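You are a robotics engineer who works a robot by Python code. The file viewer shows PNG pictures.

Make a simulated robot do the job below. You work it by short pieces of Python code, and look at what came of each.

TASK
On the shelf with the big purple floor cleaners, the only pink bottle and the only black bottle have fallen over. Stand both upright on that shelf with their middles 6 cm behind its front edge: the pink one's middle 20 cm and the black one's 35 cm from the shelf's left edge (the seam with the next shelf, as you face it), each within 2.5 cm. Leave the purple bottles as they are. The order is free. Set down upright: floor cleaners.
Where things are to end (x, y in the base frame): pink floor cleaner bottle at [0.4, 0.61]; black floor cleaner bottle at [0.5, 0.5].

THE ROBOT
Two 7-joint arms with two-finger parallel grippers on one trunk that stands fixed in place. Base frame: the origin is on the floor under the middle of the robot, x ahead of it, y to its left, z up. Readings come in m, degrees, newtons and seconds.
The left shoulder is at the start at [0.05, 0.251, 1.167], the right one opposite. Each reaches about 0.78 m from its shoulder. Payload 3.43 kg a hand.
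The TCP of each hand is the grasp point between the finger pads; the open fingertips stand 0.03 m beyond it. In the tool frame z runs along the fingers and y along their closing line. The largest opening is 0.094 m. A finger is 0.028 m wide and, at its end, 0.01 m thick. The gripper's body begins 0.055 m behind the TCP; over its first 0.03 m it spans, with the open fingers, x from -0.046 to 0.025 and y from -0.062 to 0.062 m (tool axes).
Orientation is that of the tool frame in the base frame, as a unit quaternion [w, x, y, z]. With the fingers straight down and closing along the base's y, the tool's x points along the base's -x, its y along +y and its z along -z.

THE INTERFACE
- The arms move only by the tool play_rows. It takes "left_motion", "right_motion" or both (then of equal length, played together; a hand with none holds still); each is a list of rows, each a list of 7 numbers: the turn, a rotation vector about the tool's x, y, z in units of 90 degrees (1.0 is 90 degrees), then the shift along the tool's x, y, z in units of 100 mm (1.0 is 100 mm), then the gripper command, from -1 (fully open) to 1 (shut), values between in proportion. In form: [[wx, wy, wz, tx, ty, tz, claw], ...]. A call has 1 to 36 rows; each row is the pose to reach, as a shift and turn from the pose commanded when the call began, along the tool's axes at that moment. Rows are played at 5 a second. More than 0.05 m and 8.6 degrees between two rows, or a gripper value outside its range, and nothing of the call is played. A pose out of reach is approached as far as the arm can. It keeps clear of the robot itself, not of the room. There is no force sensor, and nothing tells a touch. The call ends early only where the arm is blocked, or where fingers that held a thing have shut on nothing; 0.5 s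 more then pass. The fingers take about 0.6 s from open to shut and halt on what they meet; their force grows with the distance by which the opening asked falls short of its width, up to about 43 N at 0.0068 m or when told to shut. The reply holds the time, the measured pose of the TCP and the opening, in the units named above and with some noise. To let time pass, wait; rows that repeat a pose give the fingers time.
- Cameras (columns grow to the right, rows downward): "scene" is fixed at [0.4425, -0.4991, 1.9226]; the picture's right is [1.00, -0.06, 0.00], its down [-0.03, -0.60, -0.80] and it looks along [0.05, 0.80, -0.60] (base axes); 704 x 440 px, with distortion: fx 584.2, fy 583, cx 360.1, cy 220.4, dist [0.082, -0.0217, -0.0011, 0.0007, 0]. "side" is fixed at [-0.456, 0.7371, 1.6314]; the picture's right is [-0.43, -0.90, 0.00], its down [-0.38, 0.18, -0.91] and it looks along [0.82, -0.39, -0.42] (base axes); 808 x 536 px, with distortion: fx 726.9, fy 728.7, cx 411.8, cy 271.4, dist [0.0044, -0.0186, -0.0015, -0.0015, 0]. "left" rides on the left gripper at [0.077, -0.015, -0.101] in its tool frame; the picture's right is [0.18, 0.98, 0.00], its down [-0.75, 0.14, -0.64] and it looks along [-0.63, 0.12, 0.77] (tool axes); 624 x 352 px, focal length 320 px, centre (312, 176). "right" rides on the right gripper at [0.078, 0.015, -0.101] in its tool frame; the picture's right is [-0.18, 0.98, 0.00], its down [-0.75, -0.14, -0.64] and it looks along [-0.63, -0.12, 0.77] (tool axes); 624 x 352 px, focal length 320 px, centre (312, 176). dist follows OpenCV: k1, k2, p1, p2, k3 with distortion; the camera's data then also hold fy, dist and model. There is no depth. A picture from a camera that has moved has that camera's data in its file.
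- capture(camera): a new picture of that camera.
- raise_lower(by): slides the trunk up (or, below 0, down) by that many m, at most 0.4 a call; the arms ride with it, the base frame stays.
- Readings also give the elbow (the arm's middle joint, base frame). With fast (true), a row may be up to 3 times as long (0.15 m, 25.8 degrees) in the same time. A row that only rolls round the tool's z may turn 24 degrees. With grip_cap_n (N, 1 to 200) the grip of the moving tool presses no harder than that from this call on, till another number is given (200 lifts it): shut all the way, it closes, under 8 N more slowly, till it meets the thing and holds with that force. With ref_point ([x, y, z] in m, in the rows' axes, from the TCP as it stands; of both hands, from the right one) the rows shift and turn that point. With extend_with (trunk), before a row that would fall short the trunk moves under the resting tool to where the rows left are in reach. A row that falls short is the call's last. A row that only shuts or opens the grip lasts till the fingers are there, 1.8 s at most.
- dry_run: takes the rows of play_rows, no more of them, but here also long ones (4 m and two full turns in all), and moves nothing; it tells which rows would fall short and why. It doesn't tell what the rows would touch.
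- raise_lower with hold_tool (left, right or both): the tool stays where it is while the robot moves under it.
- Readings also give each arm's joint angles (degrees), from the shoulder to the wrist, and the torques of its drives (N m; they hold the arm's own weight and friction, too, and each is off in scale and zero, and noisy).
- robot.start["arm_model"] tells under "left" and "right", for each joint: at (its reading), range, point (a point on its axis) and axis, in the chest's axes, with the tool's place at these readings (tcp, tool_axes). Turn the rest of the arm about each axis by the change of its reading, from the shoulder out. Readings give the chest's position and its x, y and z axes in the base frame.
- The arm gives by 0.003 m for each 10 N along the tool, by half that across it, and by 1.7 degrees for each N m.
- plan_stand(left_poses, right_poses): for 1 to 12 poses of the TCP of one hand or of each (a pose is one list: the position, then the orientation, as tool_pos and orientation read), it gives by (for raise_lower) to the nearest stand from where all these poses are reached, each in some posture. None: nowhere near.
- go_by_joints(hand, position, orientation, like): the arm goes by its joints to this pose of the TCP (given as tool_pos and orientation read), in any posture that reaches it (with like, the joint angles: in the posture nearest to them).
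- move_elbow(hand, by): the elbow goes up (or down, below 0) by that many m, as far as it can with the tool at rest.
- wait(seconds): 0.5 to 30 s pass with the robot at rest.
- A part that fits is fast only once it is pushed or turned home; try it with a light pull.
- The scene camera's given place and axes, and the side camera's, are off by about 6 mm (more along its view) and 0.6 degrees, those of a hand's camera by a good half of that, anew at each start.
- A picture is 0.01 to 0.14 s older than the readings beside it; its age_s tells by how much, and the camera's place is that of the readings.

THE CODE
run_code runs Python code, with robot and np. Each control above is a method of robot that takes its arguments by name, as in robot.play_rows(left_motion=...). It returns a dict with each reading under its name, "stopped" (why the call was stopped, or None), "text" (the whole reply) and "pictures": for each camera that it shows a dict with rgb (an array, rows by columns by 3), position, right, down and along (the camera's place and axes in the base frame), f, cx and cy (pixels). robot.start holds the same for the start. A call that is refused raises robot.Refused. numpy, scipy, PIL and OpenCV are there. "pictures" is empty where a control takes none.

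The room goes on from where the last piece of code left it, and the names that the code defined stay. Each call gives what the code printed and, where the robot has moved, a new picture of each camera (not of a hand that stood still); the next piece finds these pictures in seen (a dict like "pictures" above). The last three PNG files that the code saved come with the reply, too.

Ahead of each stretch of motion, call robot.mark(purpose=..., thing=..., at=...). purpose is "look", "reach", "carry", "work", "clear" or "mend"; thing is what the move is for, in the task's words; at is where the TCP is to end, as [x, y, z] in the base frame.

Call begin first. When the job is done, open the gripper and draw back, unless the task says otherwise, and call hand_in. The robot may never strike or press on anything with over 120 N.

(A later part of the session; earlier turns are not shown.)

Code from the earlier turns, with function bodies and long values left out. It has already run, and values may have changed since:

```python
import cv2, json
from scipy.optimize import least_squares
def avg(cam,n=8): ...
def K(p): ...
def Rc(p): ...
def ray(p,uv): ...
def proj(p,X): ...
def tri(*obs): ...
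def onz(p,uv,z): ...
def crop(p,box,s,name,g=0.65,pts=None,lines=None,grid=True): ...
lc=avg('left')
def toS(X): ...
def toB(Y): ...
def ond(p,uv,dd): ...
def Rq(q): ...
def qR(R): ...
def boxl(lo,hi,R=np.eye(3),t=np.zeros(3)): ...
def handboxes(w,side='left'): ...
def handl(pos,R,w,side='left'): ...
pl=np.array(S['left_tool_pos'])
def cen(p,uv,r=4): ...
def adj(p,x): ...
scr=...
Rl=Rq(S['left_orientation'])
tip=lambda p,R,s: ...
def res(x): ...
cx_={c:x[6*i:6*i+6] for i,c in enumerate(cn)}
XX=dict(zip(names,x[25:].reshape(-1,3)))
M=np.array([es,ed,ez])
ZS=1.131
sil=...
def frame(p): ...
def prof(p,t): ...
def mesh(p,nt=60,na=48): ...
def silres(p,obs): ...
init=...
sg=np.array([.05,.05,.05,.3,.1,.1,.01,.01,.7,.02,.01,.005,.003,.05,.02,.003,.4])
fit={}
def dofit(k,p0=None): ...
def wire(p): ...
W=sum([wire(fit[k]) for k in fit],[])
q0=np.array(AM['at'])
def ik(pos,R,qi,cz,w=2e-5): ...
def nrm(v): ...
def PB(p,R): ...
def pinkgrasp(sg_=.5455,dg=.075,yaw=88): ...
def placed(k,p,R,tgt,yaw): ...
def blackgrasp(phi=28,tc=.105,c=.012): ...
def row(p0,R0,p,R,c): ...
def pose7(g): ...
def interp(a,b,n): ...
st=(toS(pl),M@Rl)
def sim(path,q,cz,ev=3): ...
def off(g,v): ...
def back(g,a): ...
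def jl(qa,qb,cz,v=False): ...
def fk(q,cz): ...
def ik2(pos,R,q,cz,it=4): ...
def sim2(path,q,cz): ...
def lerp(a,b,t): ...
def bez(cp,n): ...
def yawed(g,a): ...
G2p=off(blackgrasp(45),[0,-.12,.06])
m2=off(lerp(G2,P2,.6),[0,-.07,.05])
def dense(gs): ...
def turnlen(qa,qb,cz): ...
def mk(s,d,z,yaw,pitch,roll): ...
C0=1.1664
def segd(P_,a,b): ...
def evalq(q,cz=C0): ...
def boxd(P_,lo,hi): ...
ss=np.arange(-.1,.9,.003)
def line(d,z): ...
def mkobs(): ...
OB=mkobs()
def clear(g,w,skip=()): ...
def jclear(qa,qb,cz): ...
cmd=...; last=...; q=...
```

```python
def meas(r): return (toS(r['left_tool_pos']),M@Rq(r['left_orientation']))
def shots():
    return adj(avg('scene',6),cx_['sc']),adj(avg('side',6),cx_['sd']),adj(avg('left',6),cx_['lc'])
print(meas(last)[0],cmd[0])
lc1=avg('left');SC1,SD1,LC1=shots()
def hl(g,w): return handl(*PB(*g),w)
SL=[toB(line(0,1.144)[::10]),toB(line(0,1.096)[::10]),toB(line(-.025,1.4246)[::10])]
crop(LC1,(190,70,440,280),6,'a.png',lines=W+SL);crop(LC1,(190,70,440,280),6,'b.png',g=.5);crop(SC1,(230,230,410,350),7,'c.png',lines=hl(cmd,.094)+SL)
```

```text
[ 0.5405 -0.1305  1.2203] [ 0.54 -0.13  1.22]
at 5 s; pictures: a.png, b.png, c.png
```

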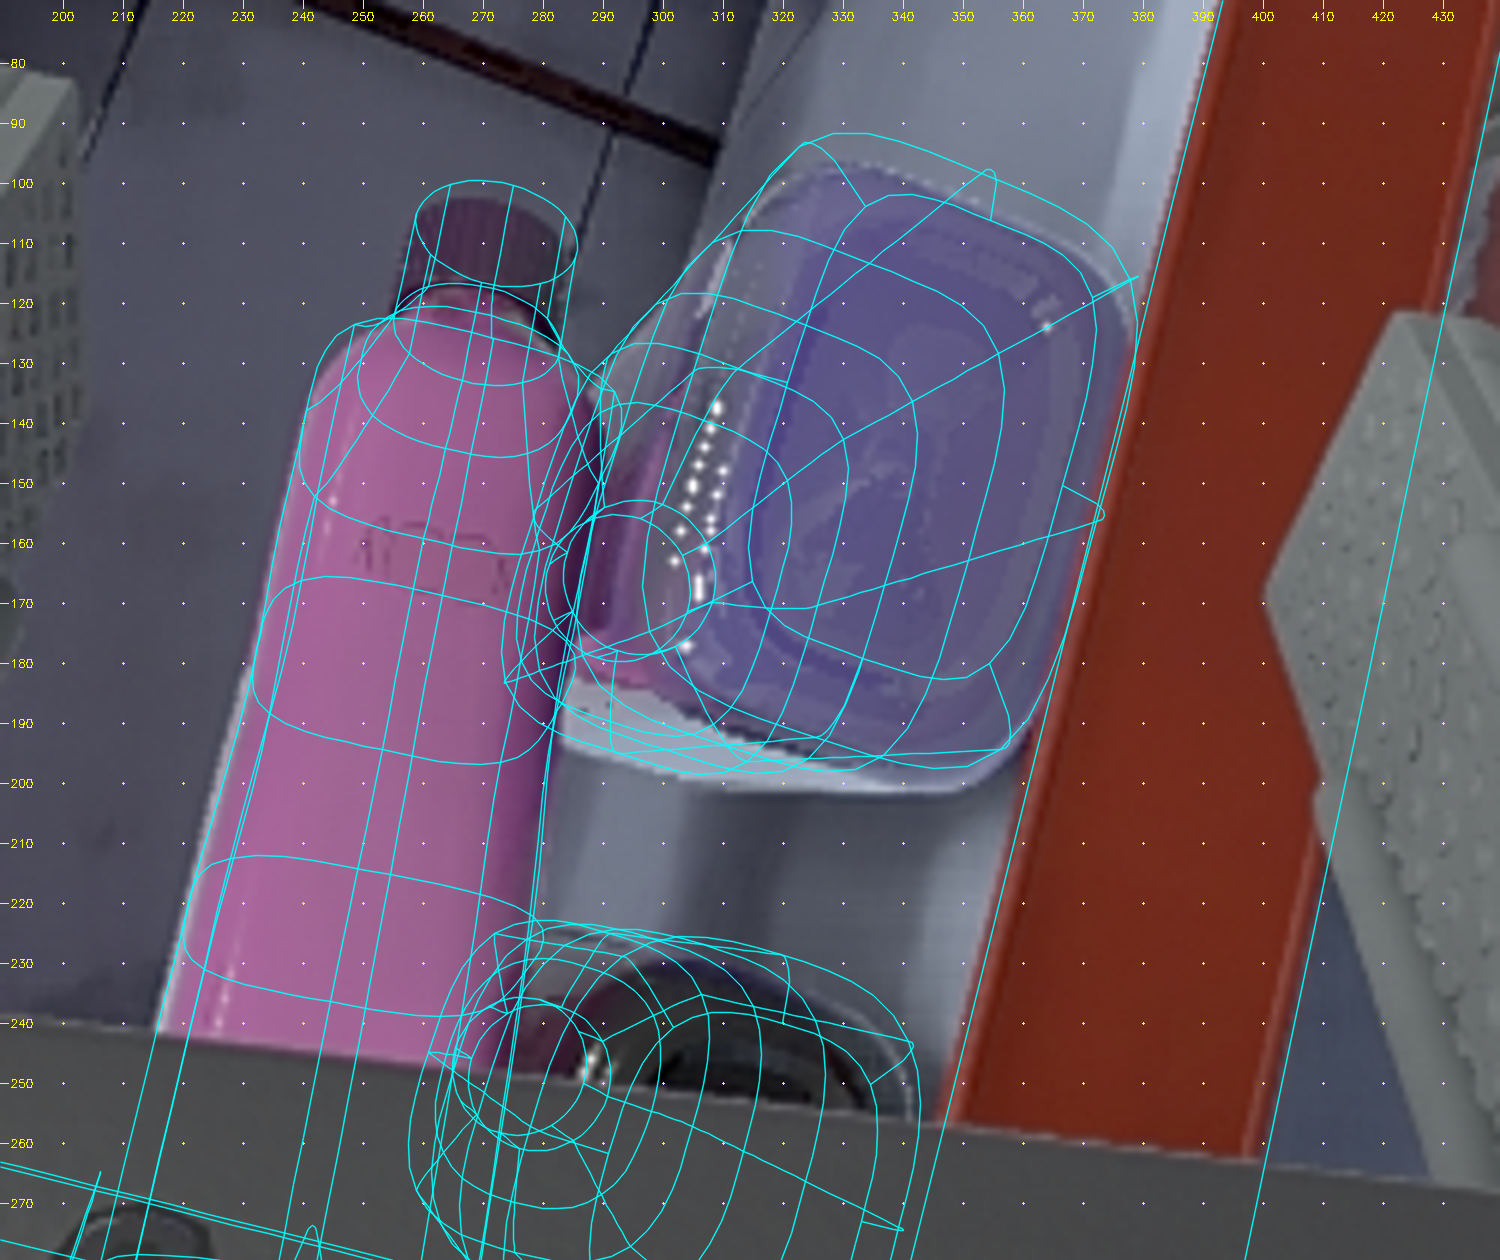

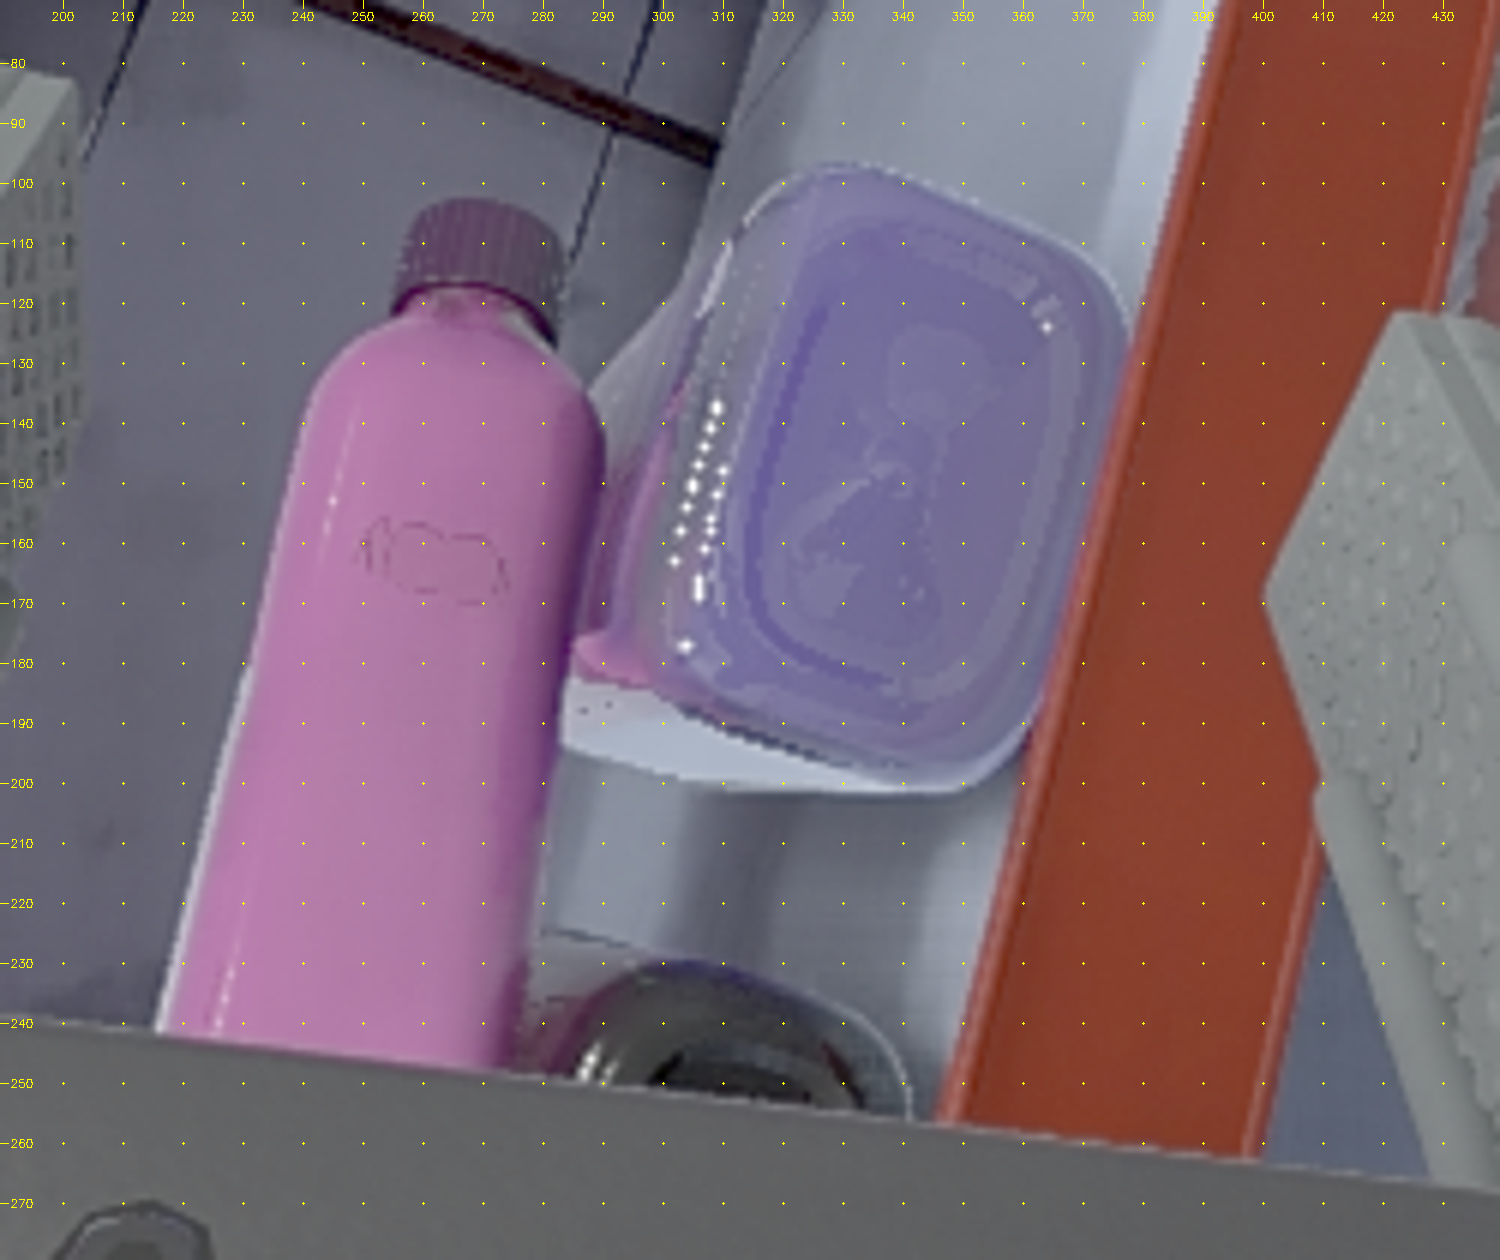

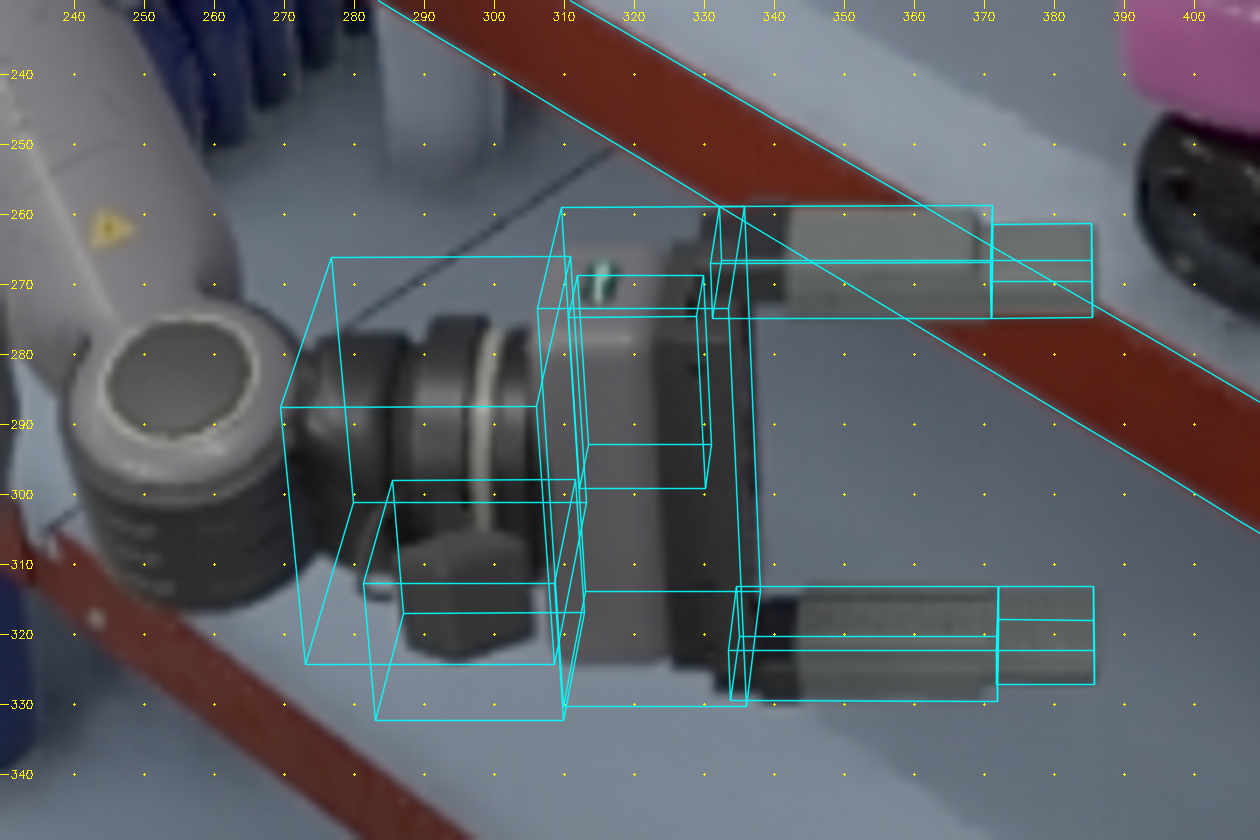

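```python
sil['pink'].append((LC1,[(215.5,240),(222,212),(230,181),(235,161),(239.5,141),(243,132.5),(249,125.5),(255,118),(257,108),(261,104),(268,102.3),(276,104.5),(282,109.5),(283.7,115),(282.5,124),(287,134),(290.3,143),(289,157),(286,174),(283,193),(280,212),(277.5,230)]))
sil['lying'].append((LC1,[(290,131),(298,122.5),(305,114),(314,104),(321,98.5),(330,96.3),(340,98),(355,103.5),(367,110),(374,116),(377.7,124),(360,194),(355,198.5),(348,201.7),(330,201.7),(308,200.7),(295,198),(284,194)]))
sil['black'].append((LC1,[(280,224),(290,225),(300,228),(310,229.5),(320,233),(332,238),(338,243.5),(341.5,253)]))
init['pink'][9:12]=[.155,.035,.022];init['pink'][16]=1.6
for k in('pink','black','lying','stand'): dofit(k,None if k=='pink' else fit[k])
W=sum([wire(fit[k]) for k in fit],[]);OB=mkobs()
def handboxes(w,side='left'):
    h=w/2;B=[]
    for s in(1,-1):
        B.append(([-.014,min(s*h,s*(h+.010)),.005],[.014,max(s*h,s*(h+.010)),.03]))
        B.append(([-.014,min(s*h,s*(h+.015)),-.065],[.014,max(s*h,s*(h+.015)),.005]))
    B.append(([-.025,-.049,-.106],[.025,.049,-.055]))
    B.append(([-.046,-.025,-.104],[-.025,.025,-.068]))
    B.append(([-.033,-.033,-.16],[.033,.033,-.10]))
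    B.append(([.068,-.032,-.129],[.104,-.002,-.093]))
    return B
crop(LC1,(190,70,440,280),5,'a.png',lines=W+SL)
for yaw in(90,88,86):
  for s_ in(.539,.541,.543,.545,.547):
    g=pinkgrasp(s_,.072,yaw);print(yaw,s_,g[0][2].round(4),clear(off(g,[0,0,.002]),.07,('stand','rail')),clear(back(off(g,[0,0,.002]),.04),.07,('stand','rail','pink','lip')))
```

```text
pink 48.0 [ 0.4506  0.0555  1.2137  0.3071  0.0873 -0.052   0.0368  0.0272  3.7973  0.1599  0.0264  0.0234  0.0158  0.0815  0.1025  0.0077  0.9346] len 0.20969528238728294
black 33.0 [ 0.4928  0.028   1.1607  1.5419 -0.0014  0.0001  0.033   0.0302  2.9514  0.1382  0.0269  0.0283  0.0165 -0.0012  0.0995  0.0128  1.355 ] len 0.1934230430013119
lying 37.8 [ 0.6043  0.0133  1.1647  1.4896  0.0029 -0.0003  0.0484  0.0362  4.128   0.1712  0.0405  0.0283  0.0198 -0.      0.0999  0.0274  1.9599] len 0.23999684363643078
stand 20.3 [ 0.4052  0.1871  1.1247  1.4861  1.5717 -0.      0.0478  0.0352  4.0902  0.1694  0.0398  0.0283  0.0198 -0.      0.0999  0.0271  1.9679] len 0.23752024182589523
90 0.539 1.2221 {'pink': (0.0062, 1), 'black': (0.0035, 0), 'lying': (0.0006, 1), 'lip': (0.0304, 4)} {'black': (0.0048, 0), 'lying': (0.0016, 0)}
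90 0.541 1.2223 {'pink': (0.0063, 1), 'black': (0.0055, 0), 'lying': (-0.001, 1), 'lip': (0.0306, 4)} {'black': (0.0068, 0), 'lying': (-0.0004, 0)}
90 0.543 1.2224 {'pink': (0.0064, 1), 'black': (0.0074, 0), 'lying': (-0.003, 1), 'lip': (0.0308, 4)} {'black': (0.0088, 0), 'lying': (-0.0018, 1)}
90 0.545 1.2226 {'pink': (0.0064, 1), 'black': (0.0093, 0), 'lying': (-0.0045, 1), 'lip': (0.031, 4)} {'black': (0.0107, 0), 'lying': (-0.0036, 0)}
90 0.547 1.2228 {'pink': (0.0065, 1), 'black': (0.0113, 0), 'lying': (-0.006, 1), 'lip': (0.0312, 4)} {'black': (0.0127, 0), 'lying': (-0.0038, 0)}
88 0.539 1.2221 {'pink': (0.0062, 1), 'black': (0.0036, 1), 'lying': (0.0015, 1), 'lip': (0.0302, 4)} {'black': (0.0039, 1), 'lying': (0.0025, 0)}
88 0.541 1.2223 {'pink': (0.0063, 1), 'black': (0.0056, 1), 'lying': (-0.0005, 1), 'lip': (0.0304, 4)} {'black': (0.0059, 1), 'lying': (0.0005, 0)}
88 0.543 1.2224 {'pink': (0.0064, 1), 'black': (0.0076, 1), 'lying': (-0.0021, 1), 'lip': (0.0306, 4)} {'black': (0.0079, 1), 'lying': (-0.0011, 0)}
88 0.545 1.2226 {'pink': (0.0064, 1), 'black': (0.0096, 1), 'lying': (-0.0035, 1), 'lip': (0.0308, 4)} {'black': (0.0099, 1), 'lying': (-0.0027, 0)}
88 0.547 1.2228 {'pink': (0.0065, 1), 'black': (0.0116, 1), 'lying': (-0.0055, 1), 'lip': (0.031, 4)} {'black': (0.0119, 1), 'lying': (-0.0038, 0)}
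86 0.539 1.2221 {'pink': (0.0062, 1), 'black': (0.0025, 1), 'lying': (0.0024, 1), 'lip': (0.0299, 4)} {'black': (0.0027, 1), 'lying': (0.0033, 0)}
86 0.541 1.2223 {'pink': (0.0063, 1), 'black': (0.0045, 1), 'lying': (0.0004, 1), 'lip': (0.0302, 4)} {'black': (0.0046, 1), 'lying': (0.0014, 0)}
86 0.543 1.2224 {'pink': (0.0064, 1), 'black': (0.0065, 1), 'lying': (-0.0012, 1), 'lip': (0.0303, 4)} {'black': (0.0066, 1), 'lying': (-0.0006, 0)}
86 0.545 1.2226 {'pink': (0.0065, 1), 'black': (0.0085, 1), 'lying': (-0.0032, 1), 'lip': (0.0305, 4)} {'black': (0.0086, 1), 'lying': (-0.0018, 0)}
86 0.547 1.2228 {'pink': (0.0065, 0), 'black': (0.0105, 1), 'lying': (-0.0046, 1), 'lip': (0.0307, 4)} {'black': (0.0106, 1), 'lying': (-0.0037, 0)}
at 5 s; pictures: a.png
```

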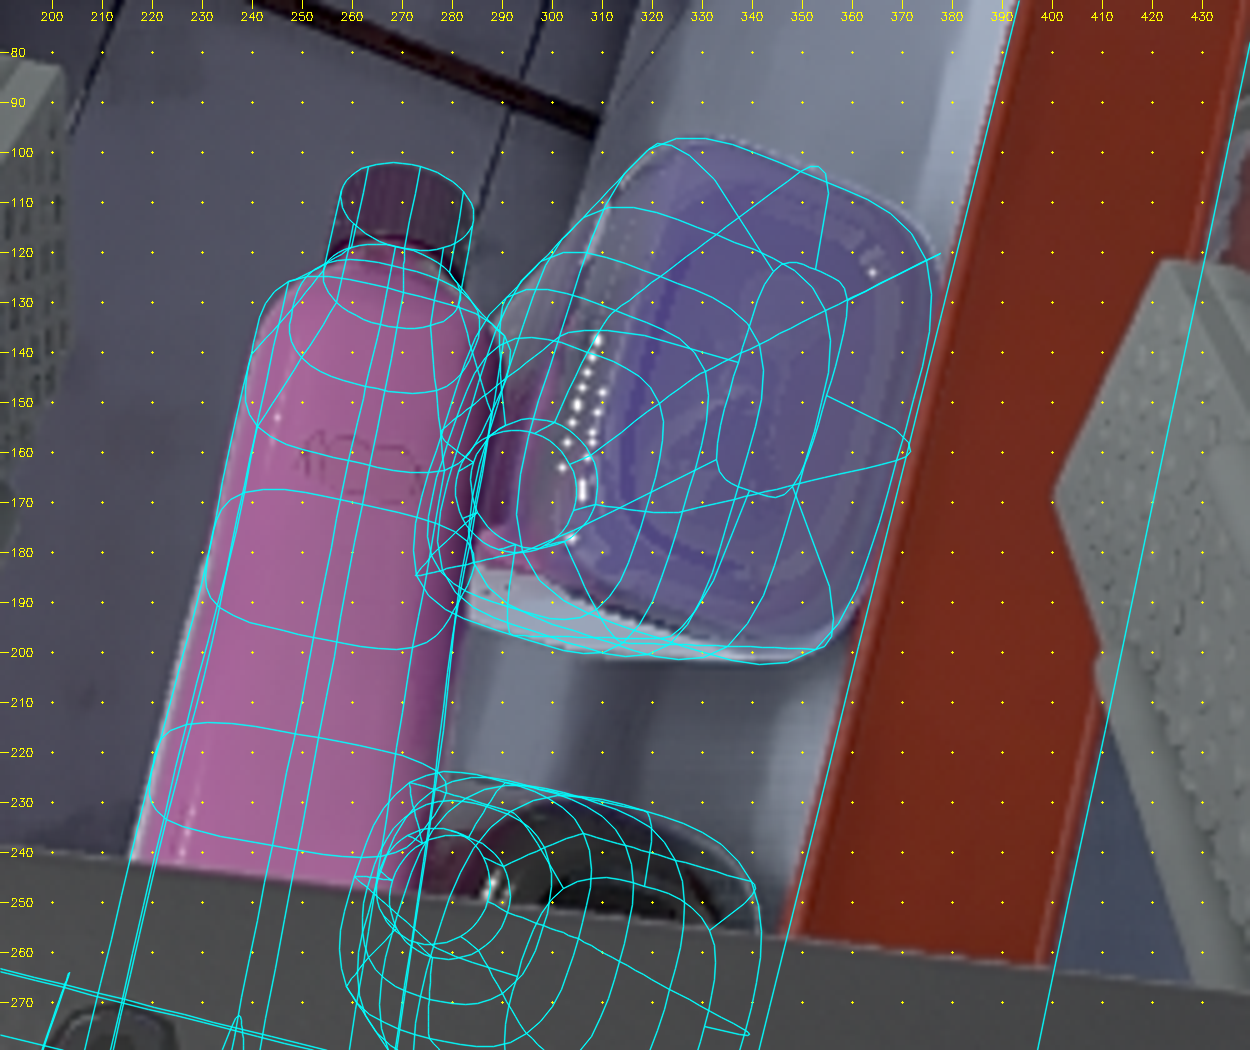

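```python
def dofit(k,p0=None):
    i0=np.array(init[k]);s=sg.copy();s[15]=.0015
    if k!='pink': s[[4,5]]=.004;s[13]=.005
    if k=='stand': s[2]=.0005;i0[6:]=fit['lying'][6:];s[6:]*=.15
    def f(y):
        p=i0+y*s;e=silres(p,sil[k])/1.;r=[e/(1+e*e/4)**.25,y]
        if k in('black','lying'): r.append([(p[2]-p[7]-ZS)/.001])
        return np.concatenate(r)
    y0=np.zeros(17)+.01 if p0 is None else (p0-i0)/s
    def J(y):
        f0=f(y);return np.array([(f(y+np.eye(17)[j]*.004)-f0)/.004 for j in range(17)]).T
    so=least_squares(f,y0,jac=J,max_nfev=40);fit[k]=i0+so.x*s;print(k,round(so.cost,1),fit[k],'len',fit[k][9:12].sum())
for k in('pink','black','lying','stand'): dofit(k)
W=sum([wire(fit[k]) for k in fit],[]);OB=mkobs()
for s_ in(.537,.539,.541):
    g=pinkgrasp(s_,.071,87);print(s_,g[0][2].round(4),clear(off(g,[0,0,.002]),.07,('stand','rail')))
G1=pinkgrasp(.539,.071,87);P1=placed('pink',*G1,(.197,.06),90);pre=back(G1,.10)
lift=off(G1,[0,-.01,.04]);mid=off(lerp(G1,P1,.7),[0,-.06,.05]);P1up=off(P1,[0,0,.03]);P1b=off(P1,[0,-.10,0])
def dry(gs,dz=0): return robot.dry_run(left_motion=[row(*cmd,*off(g,[0,0,-dz]),-1) for g in gs])['text']
seq=[pre,G1,lift,mid,P1up,P1,P1b]
print(dry(seq));print(dry(seq,.048))
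for phi,tc in[(28,.105),(25,.10),(20,.09),(20,.10),(15,.085),(25,.11)]:
    G2=blackgrasp(phi,tc,.010);P2=placed('black',*G2,(.347,.055),88)
    s2=seq+[G2p,G2,off(G2,[0,-.03,.03]),m2,P2]
    print(phi,tc,dry(s2)[:130],'|',dry(s2,.048)[:150]);print('   ',clear(G2,.082,('pink',)),clear(P2,.082,('pink','black')))
crop(LC1,(0,0,624,352),2,'a.png',lines=hl(cmd,.094)[:24])
```

```text
pink 25.0 [ 0.4501  0.0554  1.2137  0.305   0.0874 -0.0333  0.0373  0.0272  3.5873  0.1598  0.0269  0.0238  0.0157  0.0879  0.1035  0.0095  1.0473] len 0.21050782416353858
black 18.2 [ 0.493   0.0294  1.1607  1.5431 -0.0014  0.      0.033   0.0299  3.0391  0.1364  0.0307  0.0248  0.0162 -0.0006  0.0999  0.0103  1.3457] len 0.19188964644342785
lying 23.1 [ 0.6043  0.0221  1.1656  1.4863 -0.0005 -0.0004  0.0477  0.0356  4.0765  0.1657  0.037   0.0285  0.0196 -0.0003  0.1001  0.0112  1.8574] len 0.23113231807038154
stand 1.9 [ 0.4056  0.1875  1.1311  1.4988  1.5722 -0.      0.0474  0.0351  4.0744  0.1657  0.0367  0.0285  0.0196 -0.0003  0.1001  0.0112  1.8618] len 0.23084457579727619
0.537 1.2217 {'pink': (0.0062, 1), 'black': (0.0005, 1), 'lying': (0.0039, 1), 'lip': (0.0287, 4)}
0.539 1.2219 {'pink': (0.0063, 1), 'black': (0.0025, 1), 'lying': (0.0019, 1), 'lip': (0.0288, 4)}
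0.541 1.2221 {'pink': (0.0064, 1), 'black': (0.0045, 1), 'lying': (0.0002, 1), 'lip': (0.029, 4)}
left hand would fall short: row 7 (row 7: joint 4 at its end (1 is at the shoulder); short by 0.009 m and 0.0 degrees; the last pose is in reach with the trunk moved by -0.1 m; with extend_with the robot looks for a place from which the rows are in reach)
every row is in reach
28 0.105 left hand would fall short: row 7, 8 (row 7: joint 4 at its end (1 is at the shoulder); short by 0.009 m and 0.0 degrees; another  | left hand would fall short: row 8 (row 8: joint 4 at its end (1 is at the shoulder); short by 0.306 m and 71.0 degrees; another posture of the arm rea
    {'black': (0.008, 0), 'lying': (0.0126, 1), 'stand': (0.0005, 2), 'lip': (0.0826, 5), 'rail': (0.0378, 8)} {'lying': (0.1583, 1), 'stand': (0.075, 0), 'lip': (0.0089, 5), 'rail': (0.1557, 7)}
25 0.1 left hand would fall short: row 7, 8 (row 7: joint 4 at its end (1 is at the shoulder); short by 0.009 m and 0.0 degrees; another  | left hand would fall short: row 8 (row 8: joint 4 at its end (1 is at the shoulder); short by 0.306 m and 71.0 degrees; another posture of the arm rea
    {'black': (0.008, 0), 'lying': (0.0124, 1), 'stand': (0.0038, 2), 'lip': (0.0843, 5), 'rail': (0.0333, 8)} {'lying': (0.1578, 1), 'stand': (0.0752, 0), 'lip': (0.0091, 5), 'rail': (0.1527, 7)}
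20 0.09 left hand would fall short: row 7, 8, 9 (row 7: joint 4 at its end (1 is at the shoulder); short by 0.009 m and 0.0 degrees; anoth | left hand would fall short: row 8 (row 8: joint 4 at its end (1 is at the shoulder); short by 0.306 m and 71.0 degrees; another posture of the arm rea
    {'black': (0.008, 0), 'lying': (0.012, 1), 'stand': (0.0125, 7), 'lip': (0.0866, 5), 'rail': (0.027, 8)} {'lying': (0.1569, 1), 'stand': (0.0757, 0), 'lip': (0.0071, 5), 'rail': (0.1494, 7)}
20 0.1 left hand would fall short: row 7, 8, 9, 10 (row 7: joint 4 at its end (1 is at the shoulder); short by 0.009 m and 0.0 degrees; a | left hand would fall short: row 8, 9 (row 8: joint 4 at its end (1 is at the shoulder); short by 0.306 m and 71.0 degrees; another posture of the arm 
    {'black': (0.008, 0), 'lying': (0.0125, 1), 'stand': (0.0049, 2), 'lip': (0.0922, 5), 'rail': (0.0265, 8)} {'lying': (0.1583, 1), 'stand': (0.0756, 0), 'lip': (0.0165, 5), 'rail': (0.14, 7)}
15 0.085 left hand would fall short: row 7, 8, 9, 10 (row 7: joint 4 at its end (1 is at the shoulder); short by 0.009 m and 0.0 degrees; a | left hand would fall short: row 8, 9 (row 8: joint 4 at its end (1 is at the shoulder); short by 0.306 m and 71.0 degrees; another posture of the arm 
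    {'black': (0.008, 0), 'lying': (0.0118, 1), 'stand': (0.0122, 7), 'lip': (0.0918, 5), 'rail': (0.0213, 8)} {'lying': (0.1565, 1), 'stand': (0.0763, 0), 'lip': (0.0104, 5), 'rail': (0.1415, 7)}
25 0.11 left hand would fall short: row 7, 8, 9 (row 7: joint 4 at its end (1 is at the shoulder); short by 0.009 m and 0.0 degrees; anoth | left hand would fall short: row 8 (row 8: joint 4 at its end (1 is at the shoulder); short by 0.306 m and 71.0 degrees; another posture of the arm rea
    {'black': (0.008, 0), 'lying': (0.013, 1), 'stand': (-0.0013, 2), 'lip': (0.0905, 5), 'rail': (0.0333, 8)} {'lying': (0.1595, 1), 'stand': (0.0752, 0), 'lip': (0.0182, 5), 'rail': (0.1435, 7)}
at 5 s; pictures: scene, side, a.png
```

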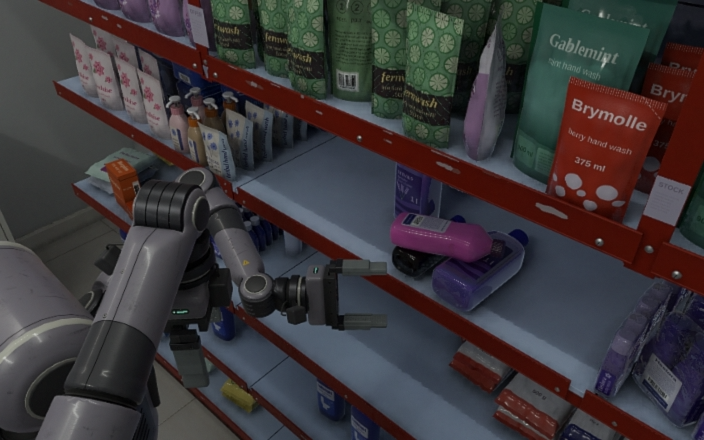

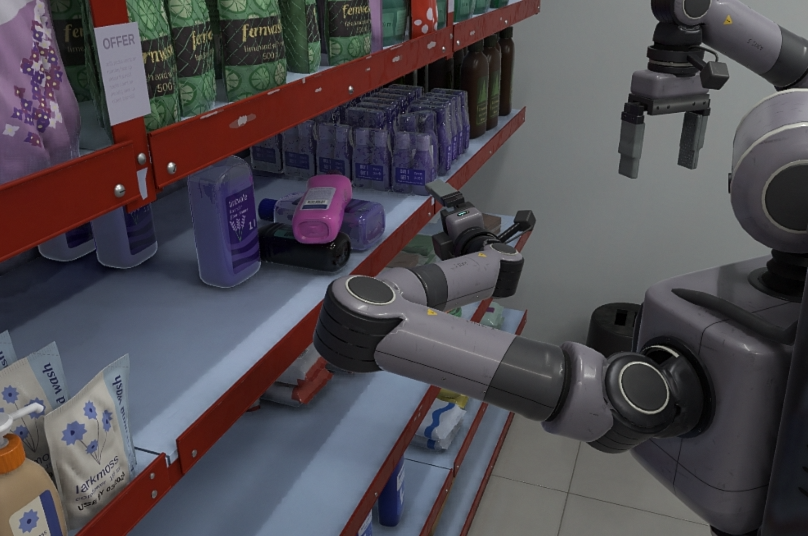

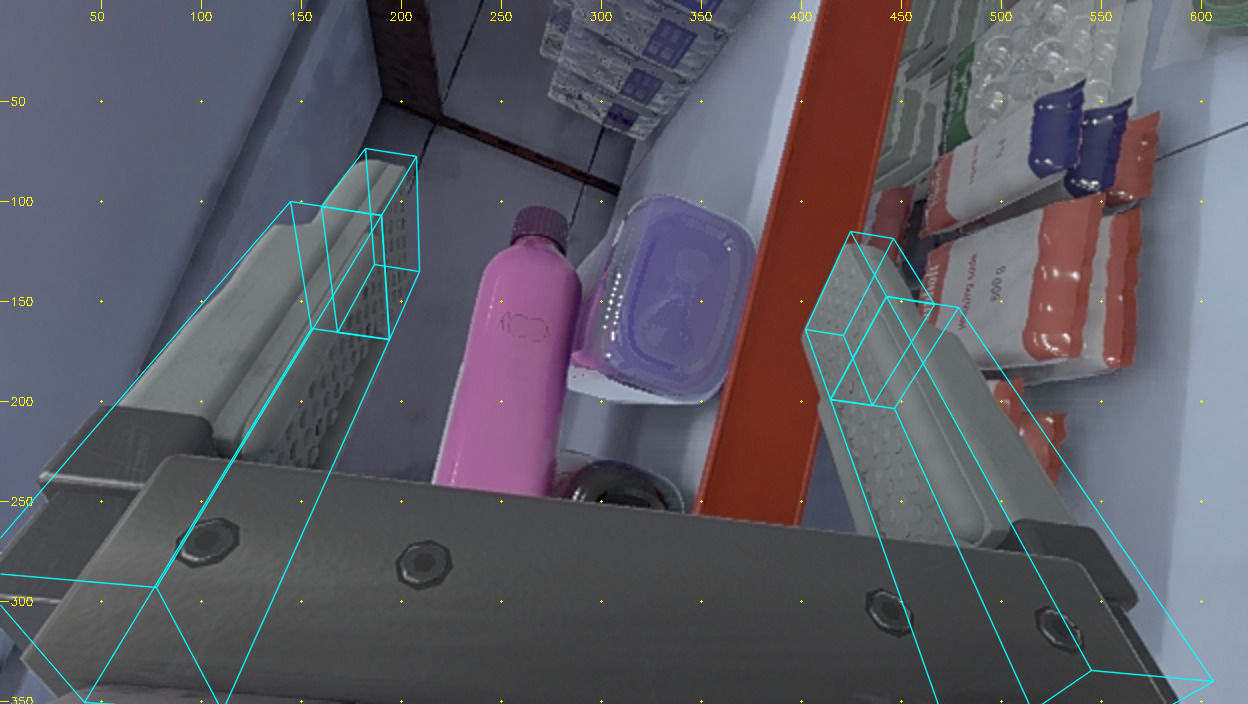

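```python
crop(lc,(90,65,230,240),7,'a.png');crop(LC1,(385,105,530,285),7,'b.png')
```

```text
at 5 s; pictures: a.png, b.png
```

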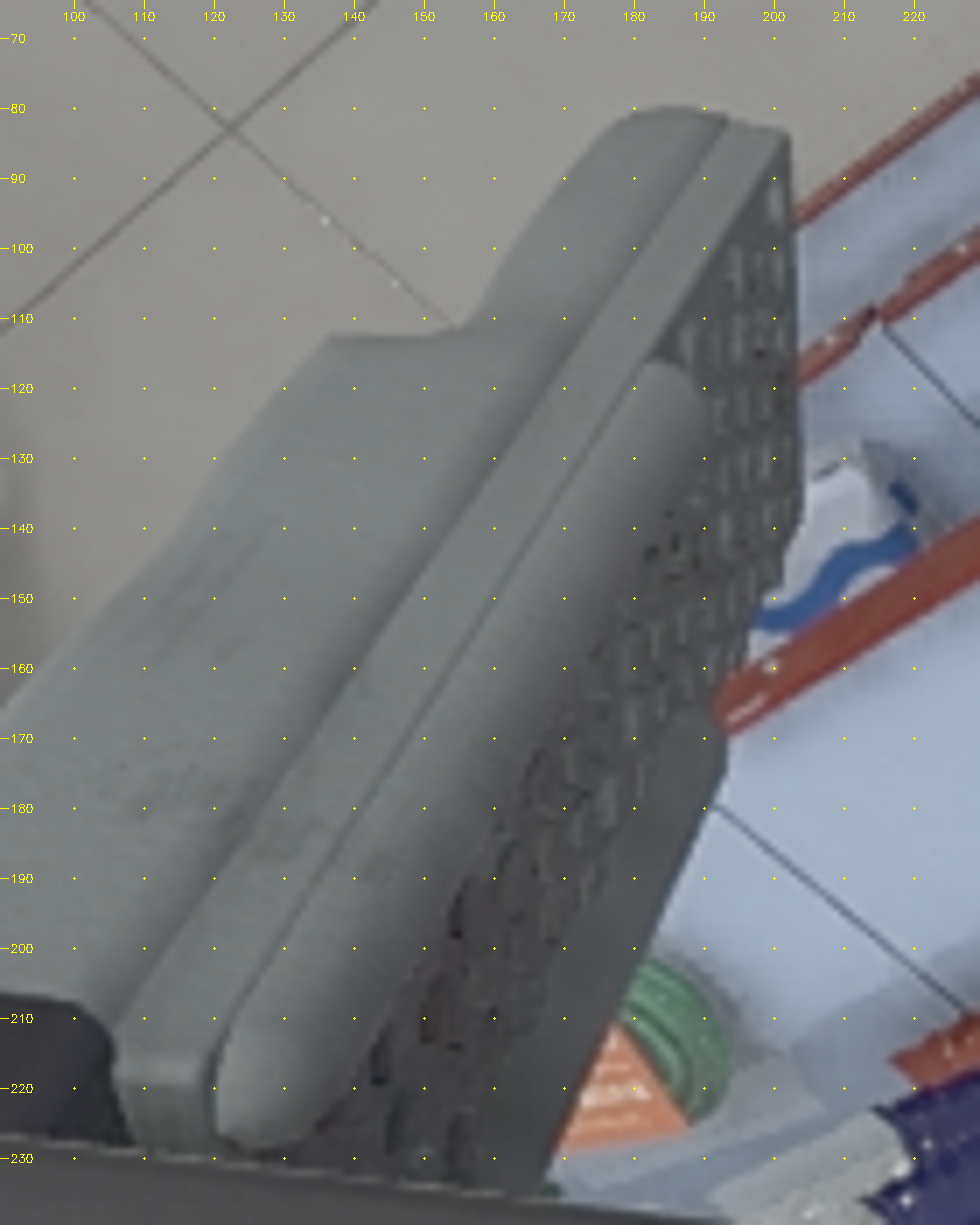

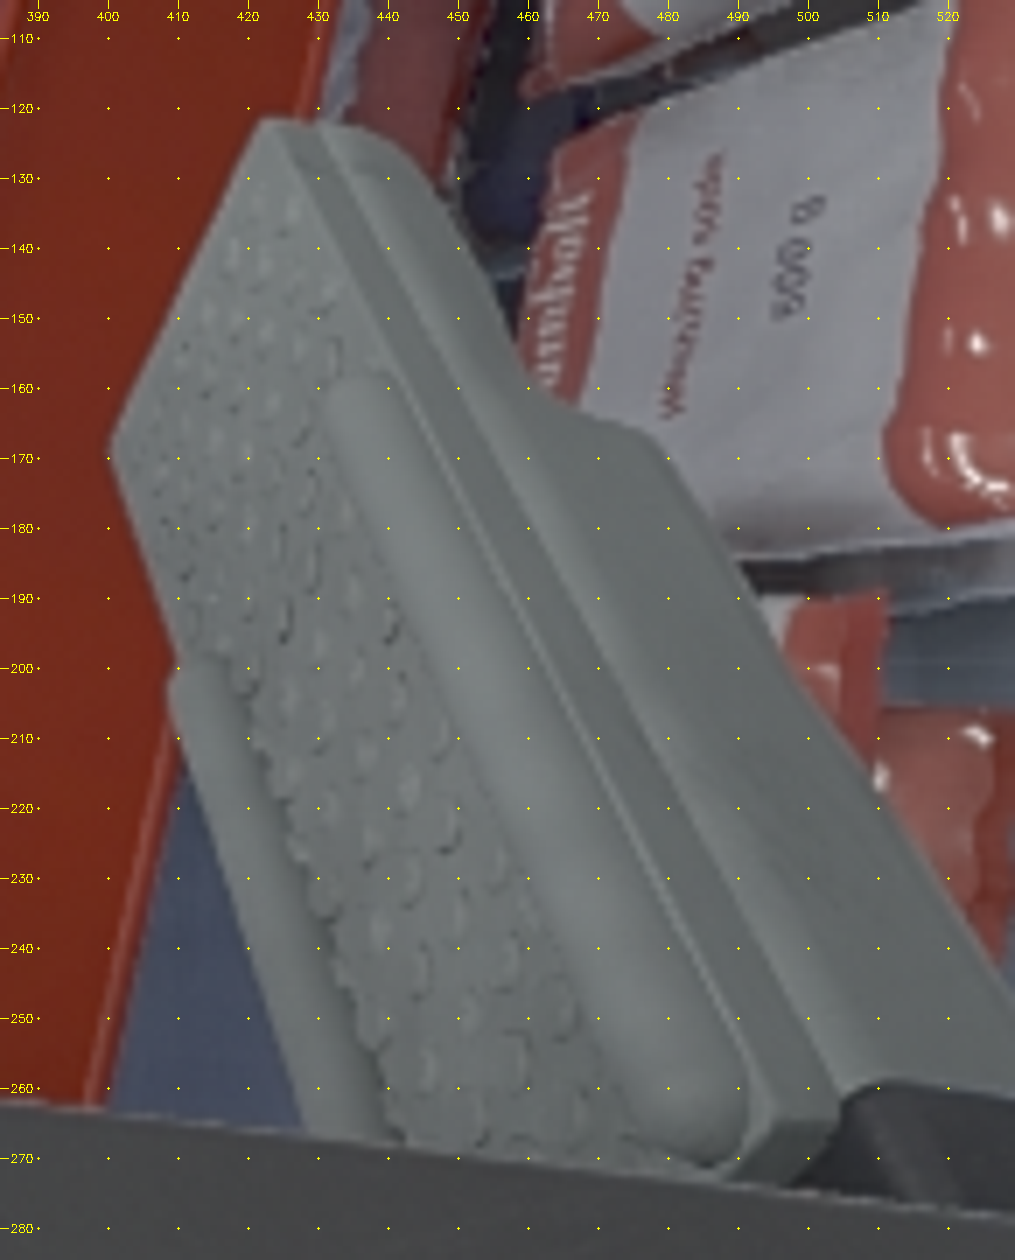

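```python
print('cam in tool',Rl.T@(lc['position']-pl),PB(*cmd)[1].T@(lc1['position']-PB(*cmd)[0]))
nom={'position':np.mean([Rl.T@(lc['position']-pl),PB(*cmd)[1].T@(lc1['position']-PB(*cmd)[0])],0),'f':320.,'cx':312.,'cy':176.}
for k in('right','down','along'): nom[k]=np.mean([Rl.T@lc[k],PB(*cmd)[1].T@lc1[k]],0)
tc_=[(-1,1,(202.3,83)),(-1,-1,(204.3,138.5)),(1,1,(422,120.8)),(1,-1,(399.8,168.5))]
def f(x):
    r=list(x[:3]/np.radians(.22))+list(x[3:6]/np.array([.0022,.0022,.0045]))+[(x[6]-.013)/.001,(x[7]-.0298)/.0005]
    c=adj(nom,x[:6])
    for sy,sx,uv in tc_: r+=list((proj(c,[sx*x[6],sy*.047,x[7]])[0]-uv)/.8)
    c=adj(lc,x[:6])
    for k in('m','lowm'): r+=list((proj(c,XX[k])[0]-scr[k]['lc'])/1.)
    c=adj(lc1,x[:6])
    r+=list(silres(fit['pink'],[(c,sil['pink'][-1][1])])/4)
    return np.array(r)
so=least_squares(f,np.r_[cx_['lc'],.013,.03],x_scale=.001,diff_step=None,jac=lambda x:np.array([(f(x+np.eye(8)[j]*2e-5)-f(x))/2e-5 for j in range(8)]).T);print(so.cost,np.degrees(so.x[:3]),so.x[3:],so.fun[8:20])
cx_['lc']=so.x[:6];LC1=adj(lc1,cx_['lc']);LC=adj(lc,cx_['lc'])
for k in('pink','black','lying'): sil[k][-1]=(LC1,sil[k][-1][1])
sil['black'][3]=(LC,sil['black'][3][1])
for k in('pink','black','lying'): dofit(k,fit[k])
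W=sum([wire(fit[k]) for k in fit],[]);OB=mkobs()
for s_ in(.539,.541,.543):
    g=pinkgrasp(s_,.071,87.5);print(s_,g[0][2].round(4),clear(off(g,[0,0,.001]),.07,('stand','rail')))
print(ond(LC1,(345.5,256),0),ond(LC1,(392,70),0),ond(LC1,(399,262),0))
```

```text
cam in tool [ 0.0766 -0.0134 -0.1011] [ 0.0768 -0.0151 -0.1002]
4.6707800251879625 [0.2127 0.09   0.0593] [ 0.0002 -0.0037  0.0065  0.0136  0.0295] [ 0.1445  0.1465  0.1093  0.1556 -0.0658 -0.3504 -0.0037 -0.654  -0.3647  1.0982 -0.0071  0.4112]
pink 19.5 [ 0.45    0.0556  1.2133  0.3034  0.0873 -0.032   0.0372  0.0272  3.5816  0.1603  0.0263  0.0253  0.0158  0.0863  0.1034  0.0097  1.1677] len 0.21190153812913654
black 13.7 [ 0.4937  0.0298  1.1602  1.5439 -0.0009  0.0001  0.0343  0.0299  2.9446  0.1362  0.0301  0.0247  0.0167 -0.0006  0.0999  0.0102  1.3677] len 0.19096570105811111
lying 14.4 [ 0.6063  0.0217  1.1656  1.4942 -0.0002 -0.0005  0.0472  0.0356  4.1035  0.1643  0.0392  0.028   0.0196 -0.0003  0.1001  0.011   1.8979] len 0.23144522635306025
0.539 1.2216 {'pink': (0.0073, 1), 'black': (0.0008, 1), 'lying': (0.0041, 1), 'lip': (0.0275, 4)}
0.541 1.2217 {'pink': (0.0073, 1), 'black': (0.0028, 1), 'lying': (0.0021, 1), 'lip': (0.0277, 4)}
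0.543 1.2219 {'pink': (0.0074, 1), 'black': (0.0048, 1), 'lying': (0.0001, 1), 'lip': (0.0279, 4)}
[0.5141 0.     1.1452] [ 0.6847 -0.      1.1452] [0.5215 0.     1.0974]
at 5 s; pictures: none, as the robot has not moved
```

```python
def cw(w): return float(np.clip(1-2*w/.094,-1,1))
def ang(a,b): return np.degrees(np.linalg.norm(cv2.Rodrigues(a[1].T@b[1])[0]))
def timed(path,v=.03,om=7.5,acc=2,dec=3):
    path=[cmd]+path;c=np.r_[0,np.cumsum([max(np.linalg.norm(a[0]-b[0])/v,ang(a,b)/om)+1e-9 for a,b in zip(path[:-1],path[1:])])]
    n=1
    while True:
        sp=np.minimum(1,np.minimum((np.arange(n)+1)/(acc+.5),(n-np.arange(n))/(dec+.5)))
        if sp.sum()>=c[-1]: break
        n+=1
    u=np.cumsum(sp)/sp.sum()*c[-1];out=[]
    for x in u:
        i=min(np.searchsorted(c,x),len(c)-1);i=max(i,1);out.append(lerp(path[i-1],path[i],min(1,(x-c[i-1])/(c[i]-c[i-1]))))
    return out
def play(gs,ws,**kw):
    global cmd,last
    ws=np.broadcast_to(ws,len(gs));rows=[row(*cmd,*g,cw(w)) for g,w in zip(gs,ws)]
    last=robot.play_rows(left_motion=rows,**kw);cmd=gs[-1];m=meas(last)
    print(len(gs),'rows; stopped',last['stopped'],'| pos',m[0],'err',m[0]-cmd[0],round(ang(m,cmd),2),'w',last['left_width'],'q',last['left_joint angles'],'tq',last['left_joint torques'],'chest',last['chest position'][2])
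    return last
def minclear(gs,w,skip=()):
    o={}
    for i,(g,w_) in enumerate(zip(gs,np.broadcast_to(w,len(gs)))):
        for k,v in clear(g,w_,skip).items():
            if k not in o or v[0]<o[k][0]: o[k]=v+(i,)
    return o
G1=off(pinkgrasp(.5407,.071,87.5),[0,0,.001]);pre=back(G1,.085)
pa=timed(bez([cmd,(back(pre,.05)[0],lerp(cmd,pre,.7)[1]),pre],30));ws=np.linspace(.094,.070,len(pa)+1)[1:];ws[-4:]=.070
print(len(pa),minclear(pa,ws));t=dry(pa);print(t)
assert t.startswith('every')
ws=np.r_[np.linspace(.09,.07,5),np.full(len(pa)-5,.07)]
play(pa,ws)
SC2,SD2,LC2=shots()
crop(LC2,(150,60,500,300),4,'a.png',lines=W+SL);crop(SC2,(330,200,520,350),6,'b.png',lines=hl(cmd,.07)[:24])
```

```text
9 {'pink': (0.0297, 0, 8), 'black': (0.0162, 0, 8), 'lying': (0.0142, 0, 8), 'stand': (0.158, 2, 8), 'lip': (0.029, 1, 8), 'rail': (0.1501, 3, 7)}
every row is in reach
9 rows; stopped None | pos [ 0.5359 -0.014   1.2221] err [-0.0011 -0.     -0.0007] 0.11 w 0.0699 q [120.7, 35.4, -120.2, 100.7, 24.8, -97.9, -160.0] tq [12.18, -1.7, 5.83, -1.81, -0.95, -0.33, 0.03] chest 1.1666
at 7 s; pictures: scene, left, side, a.png, b.png
```

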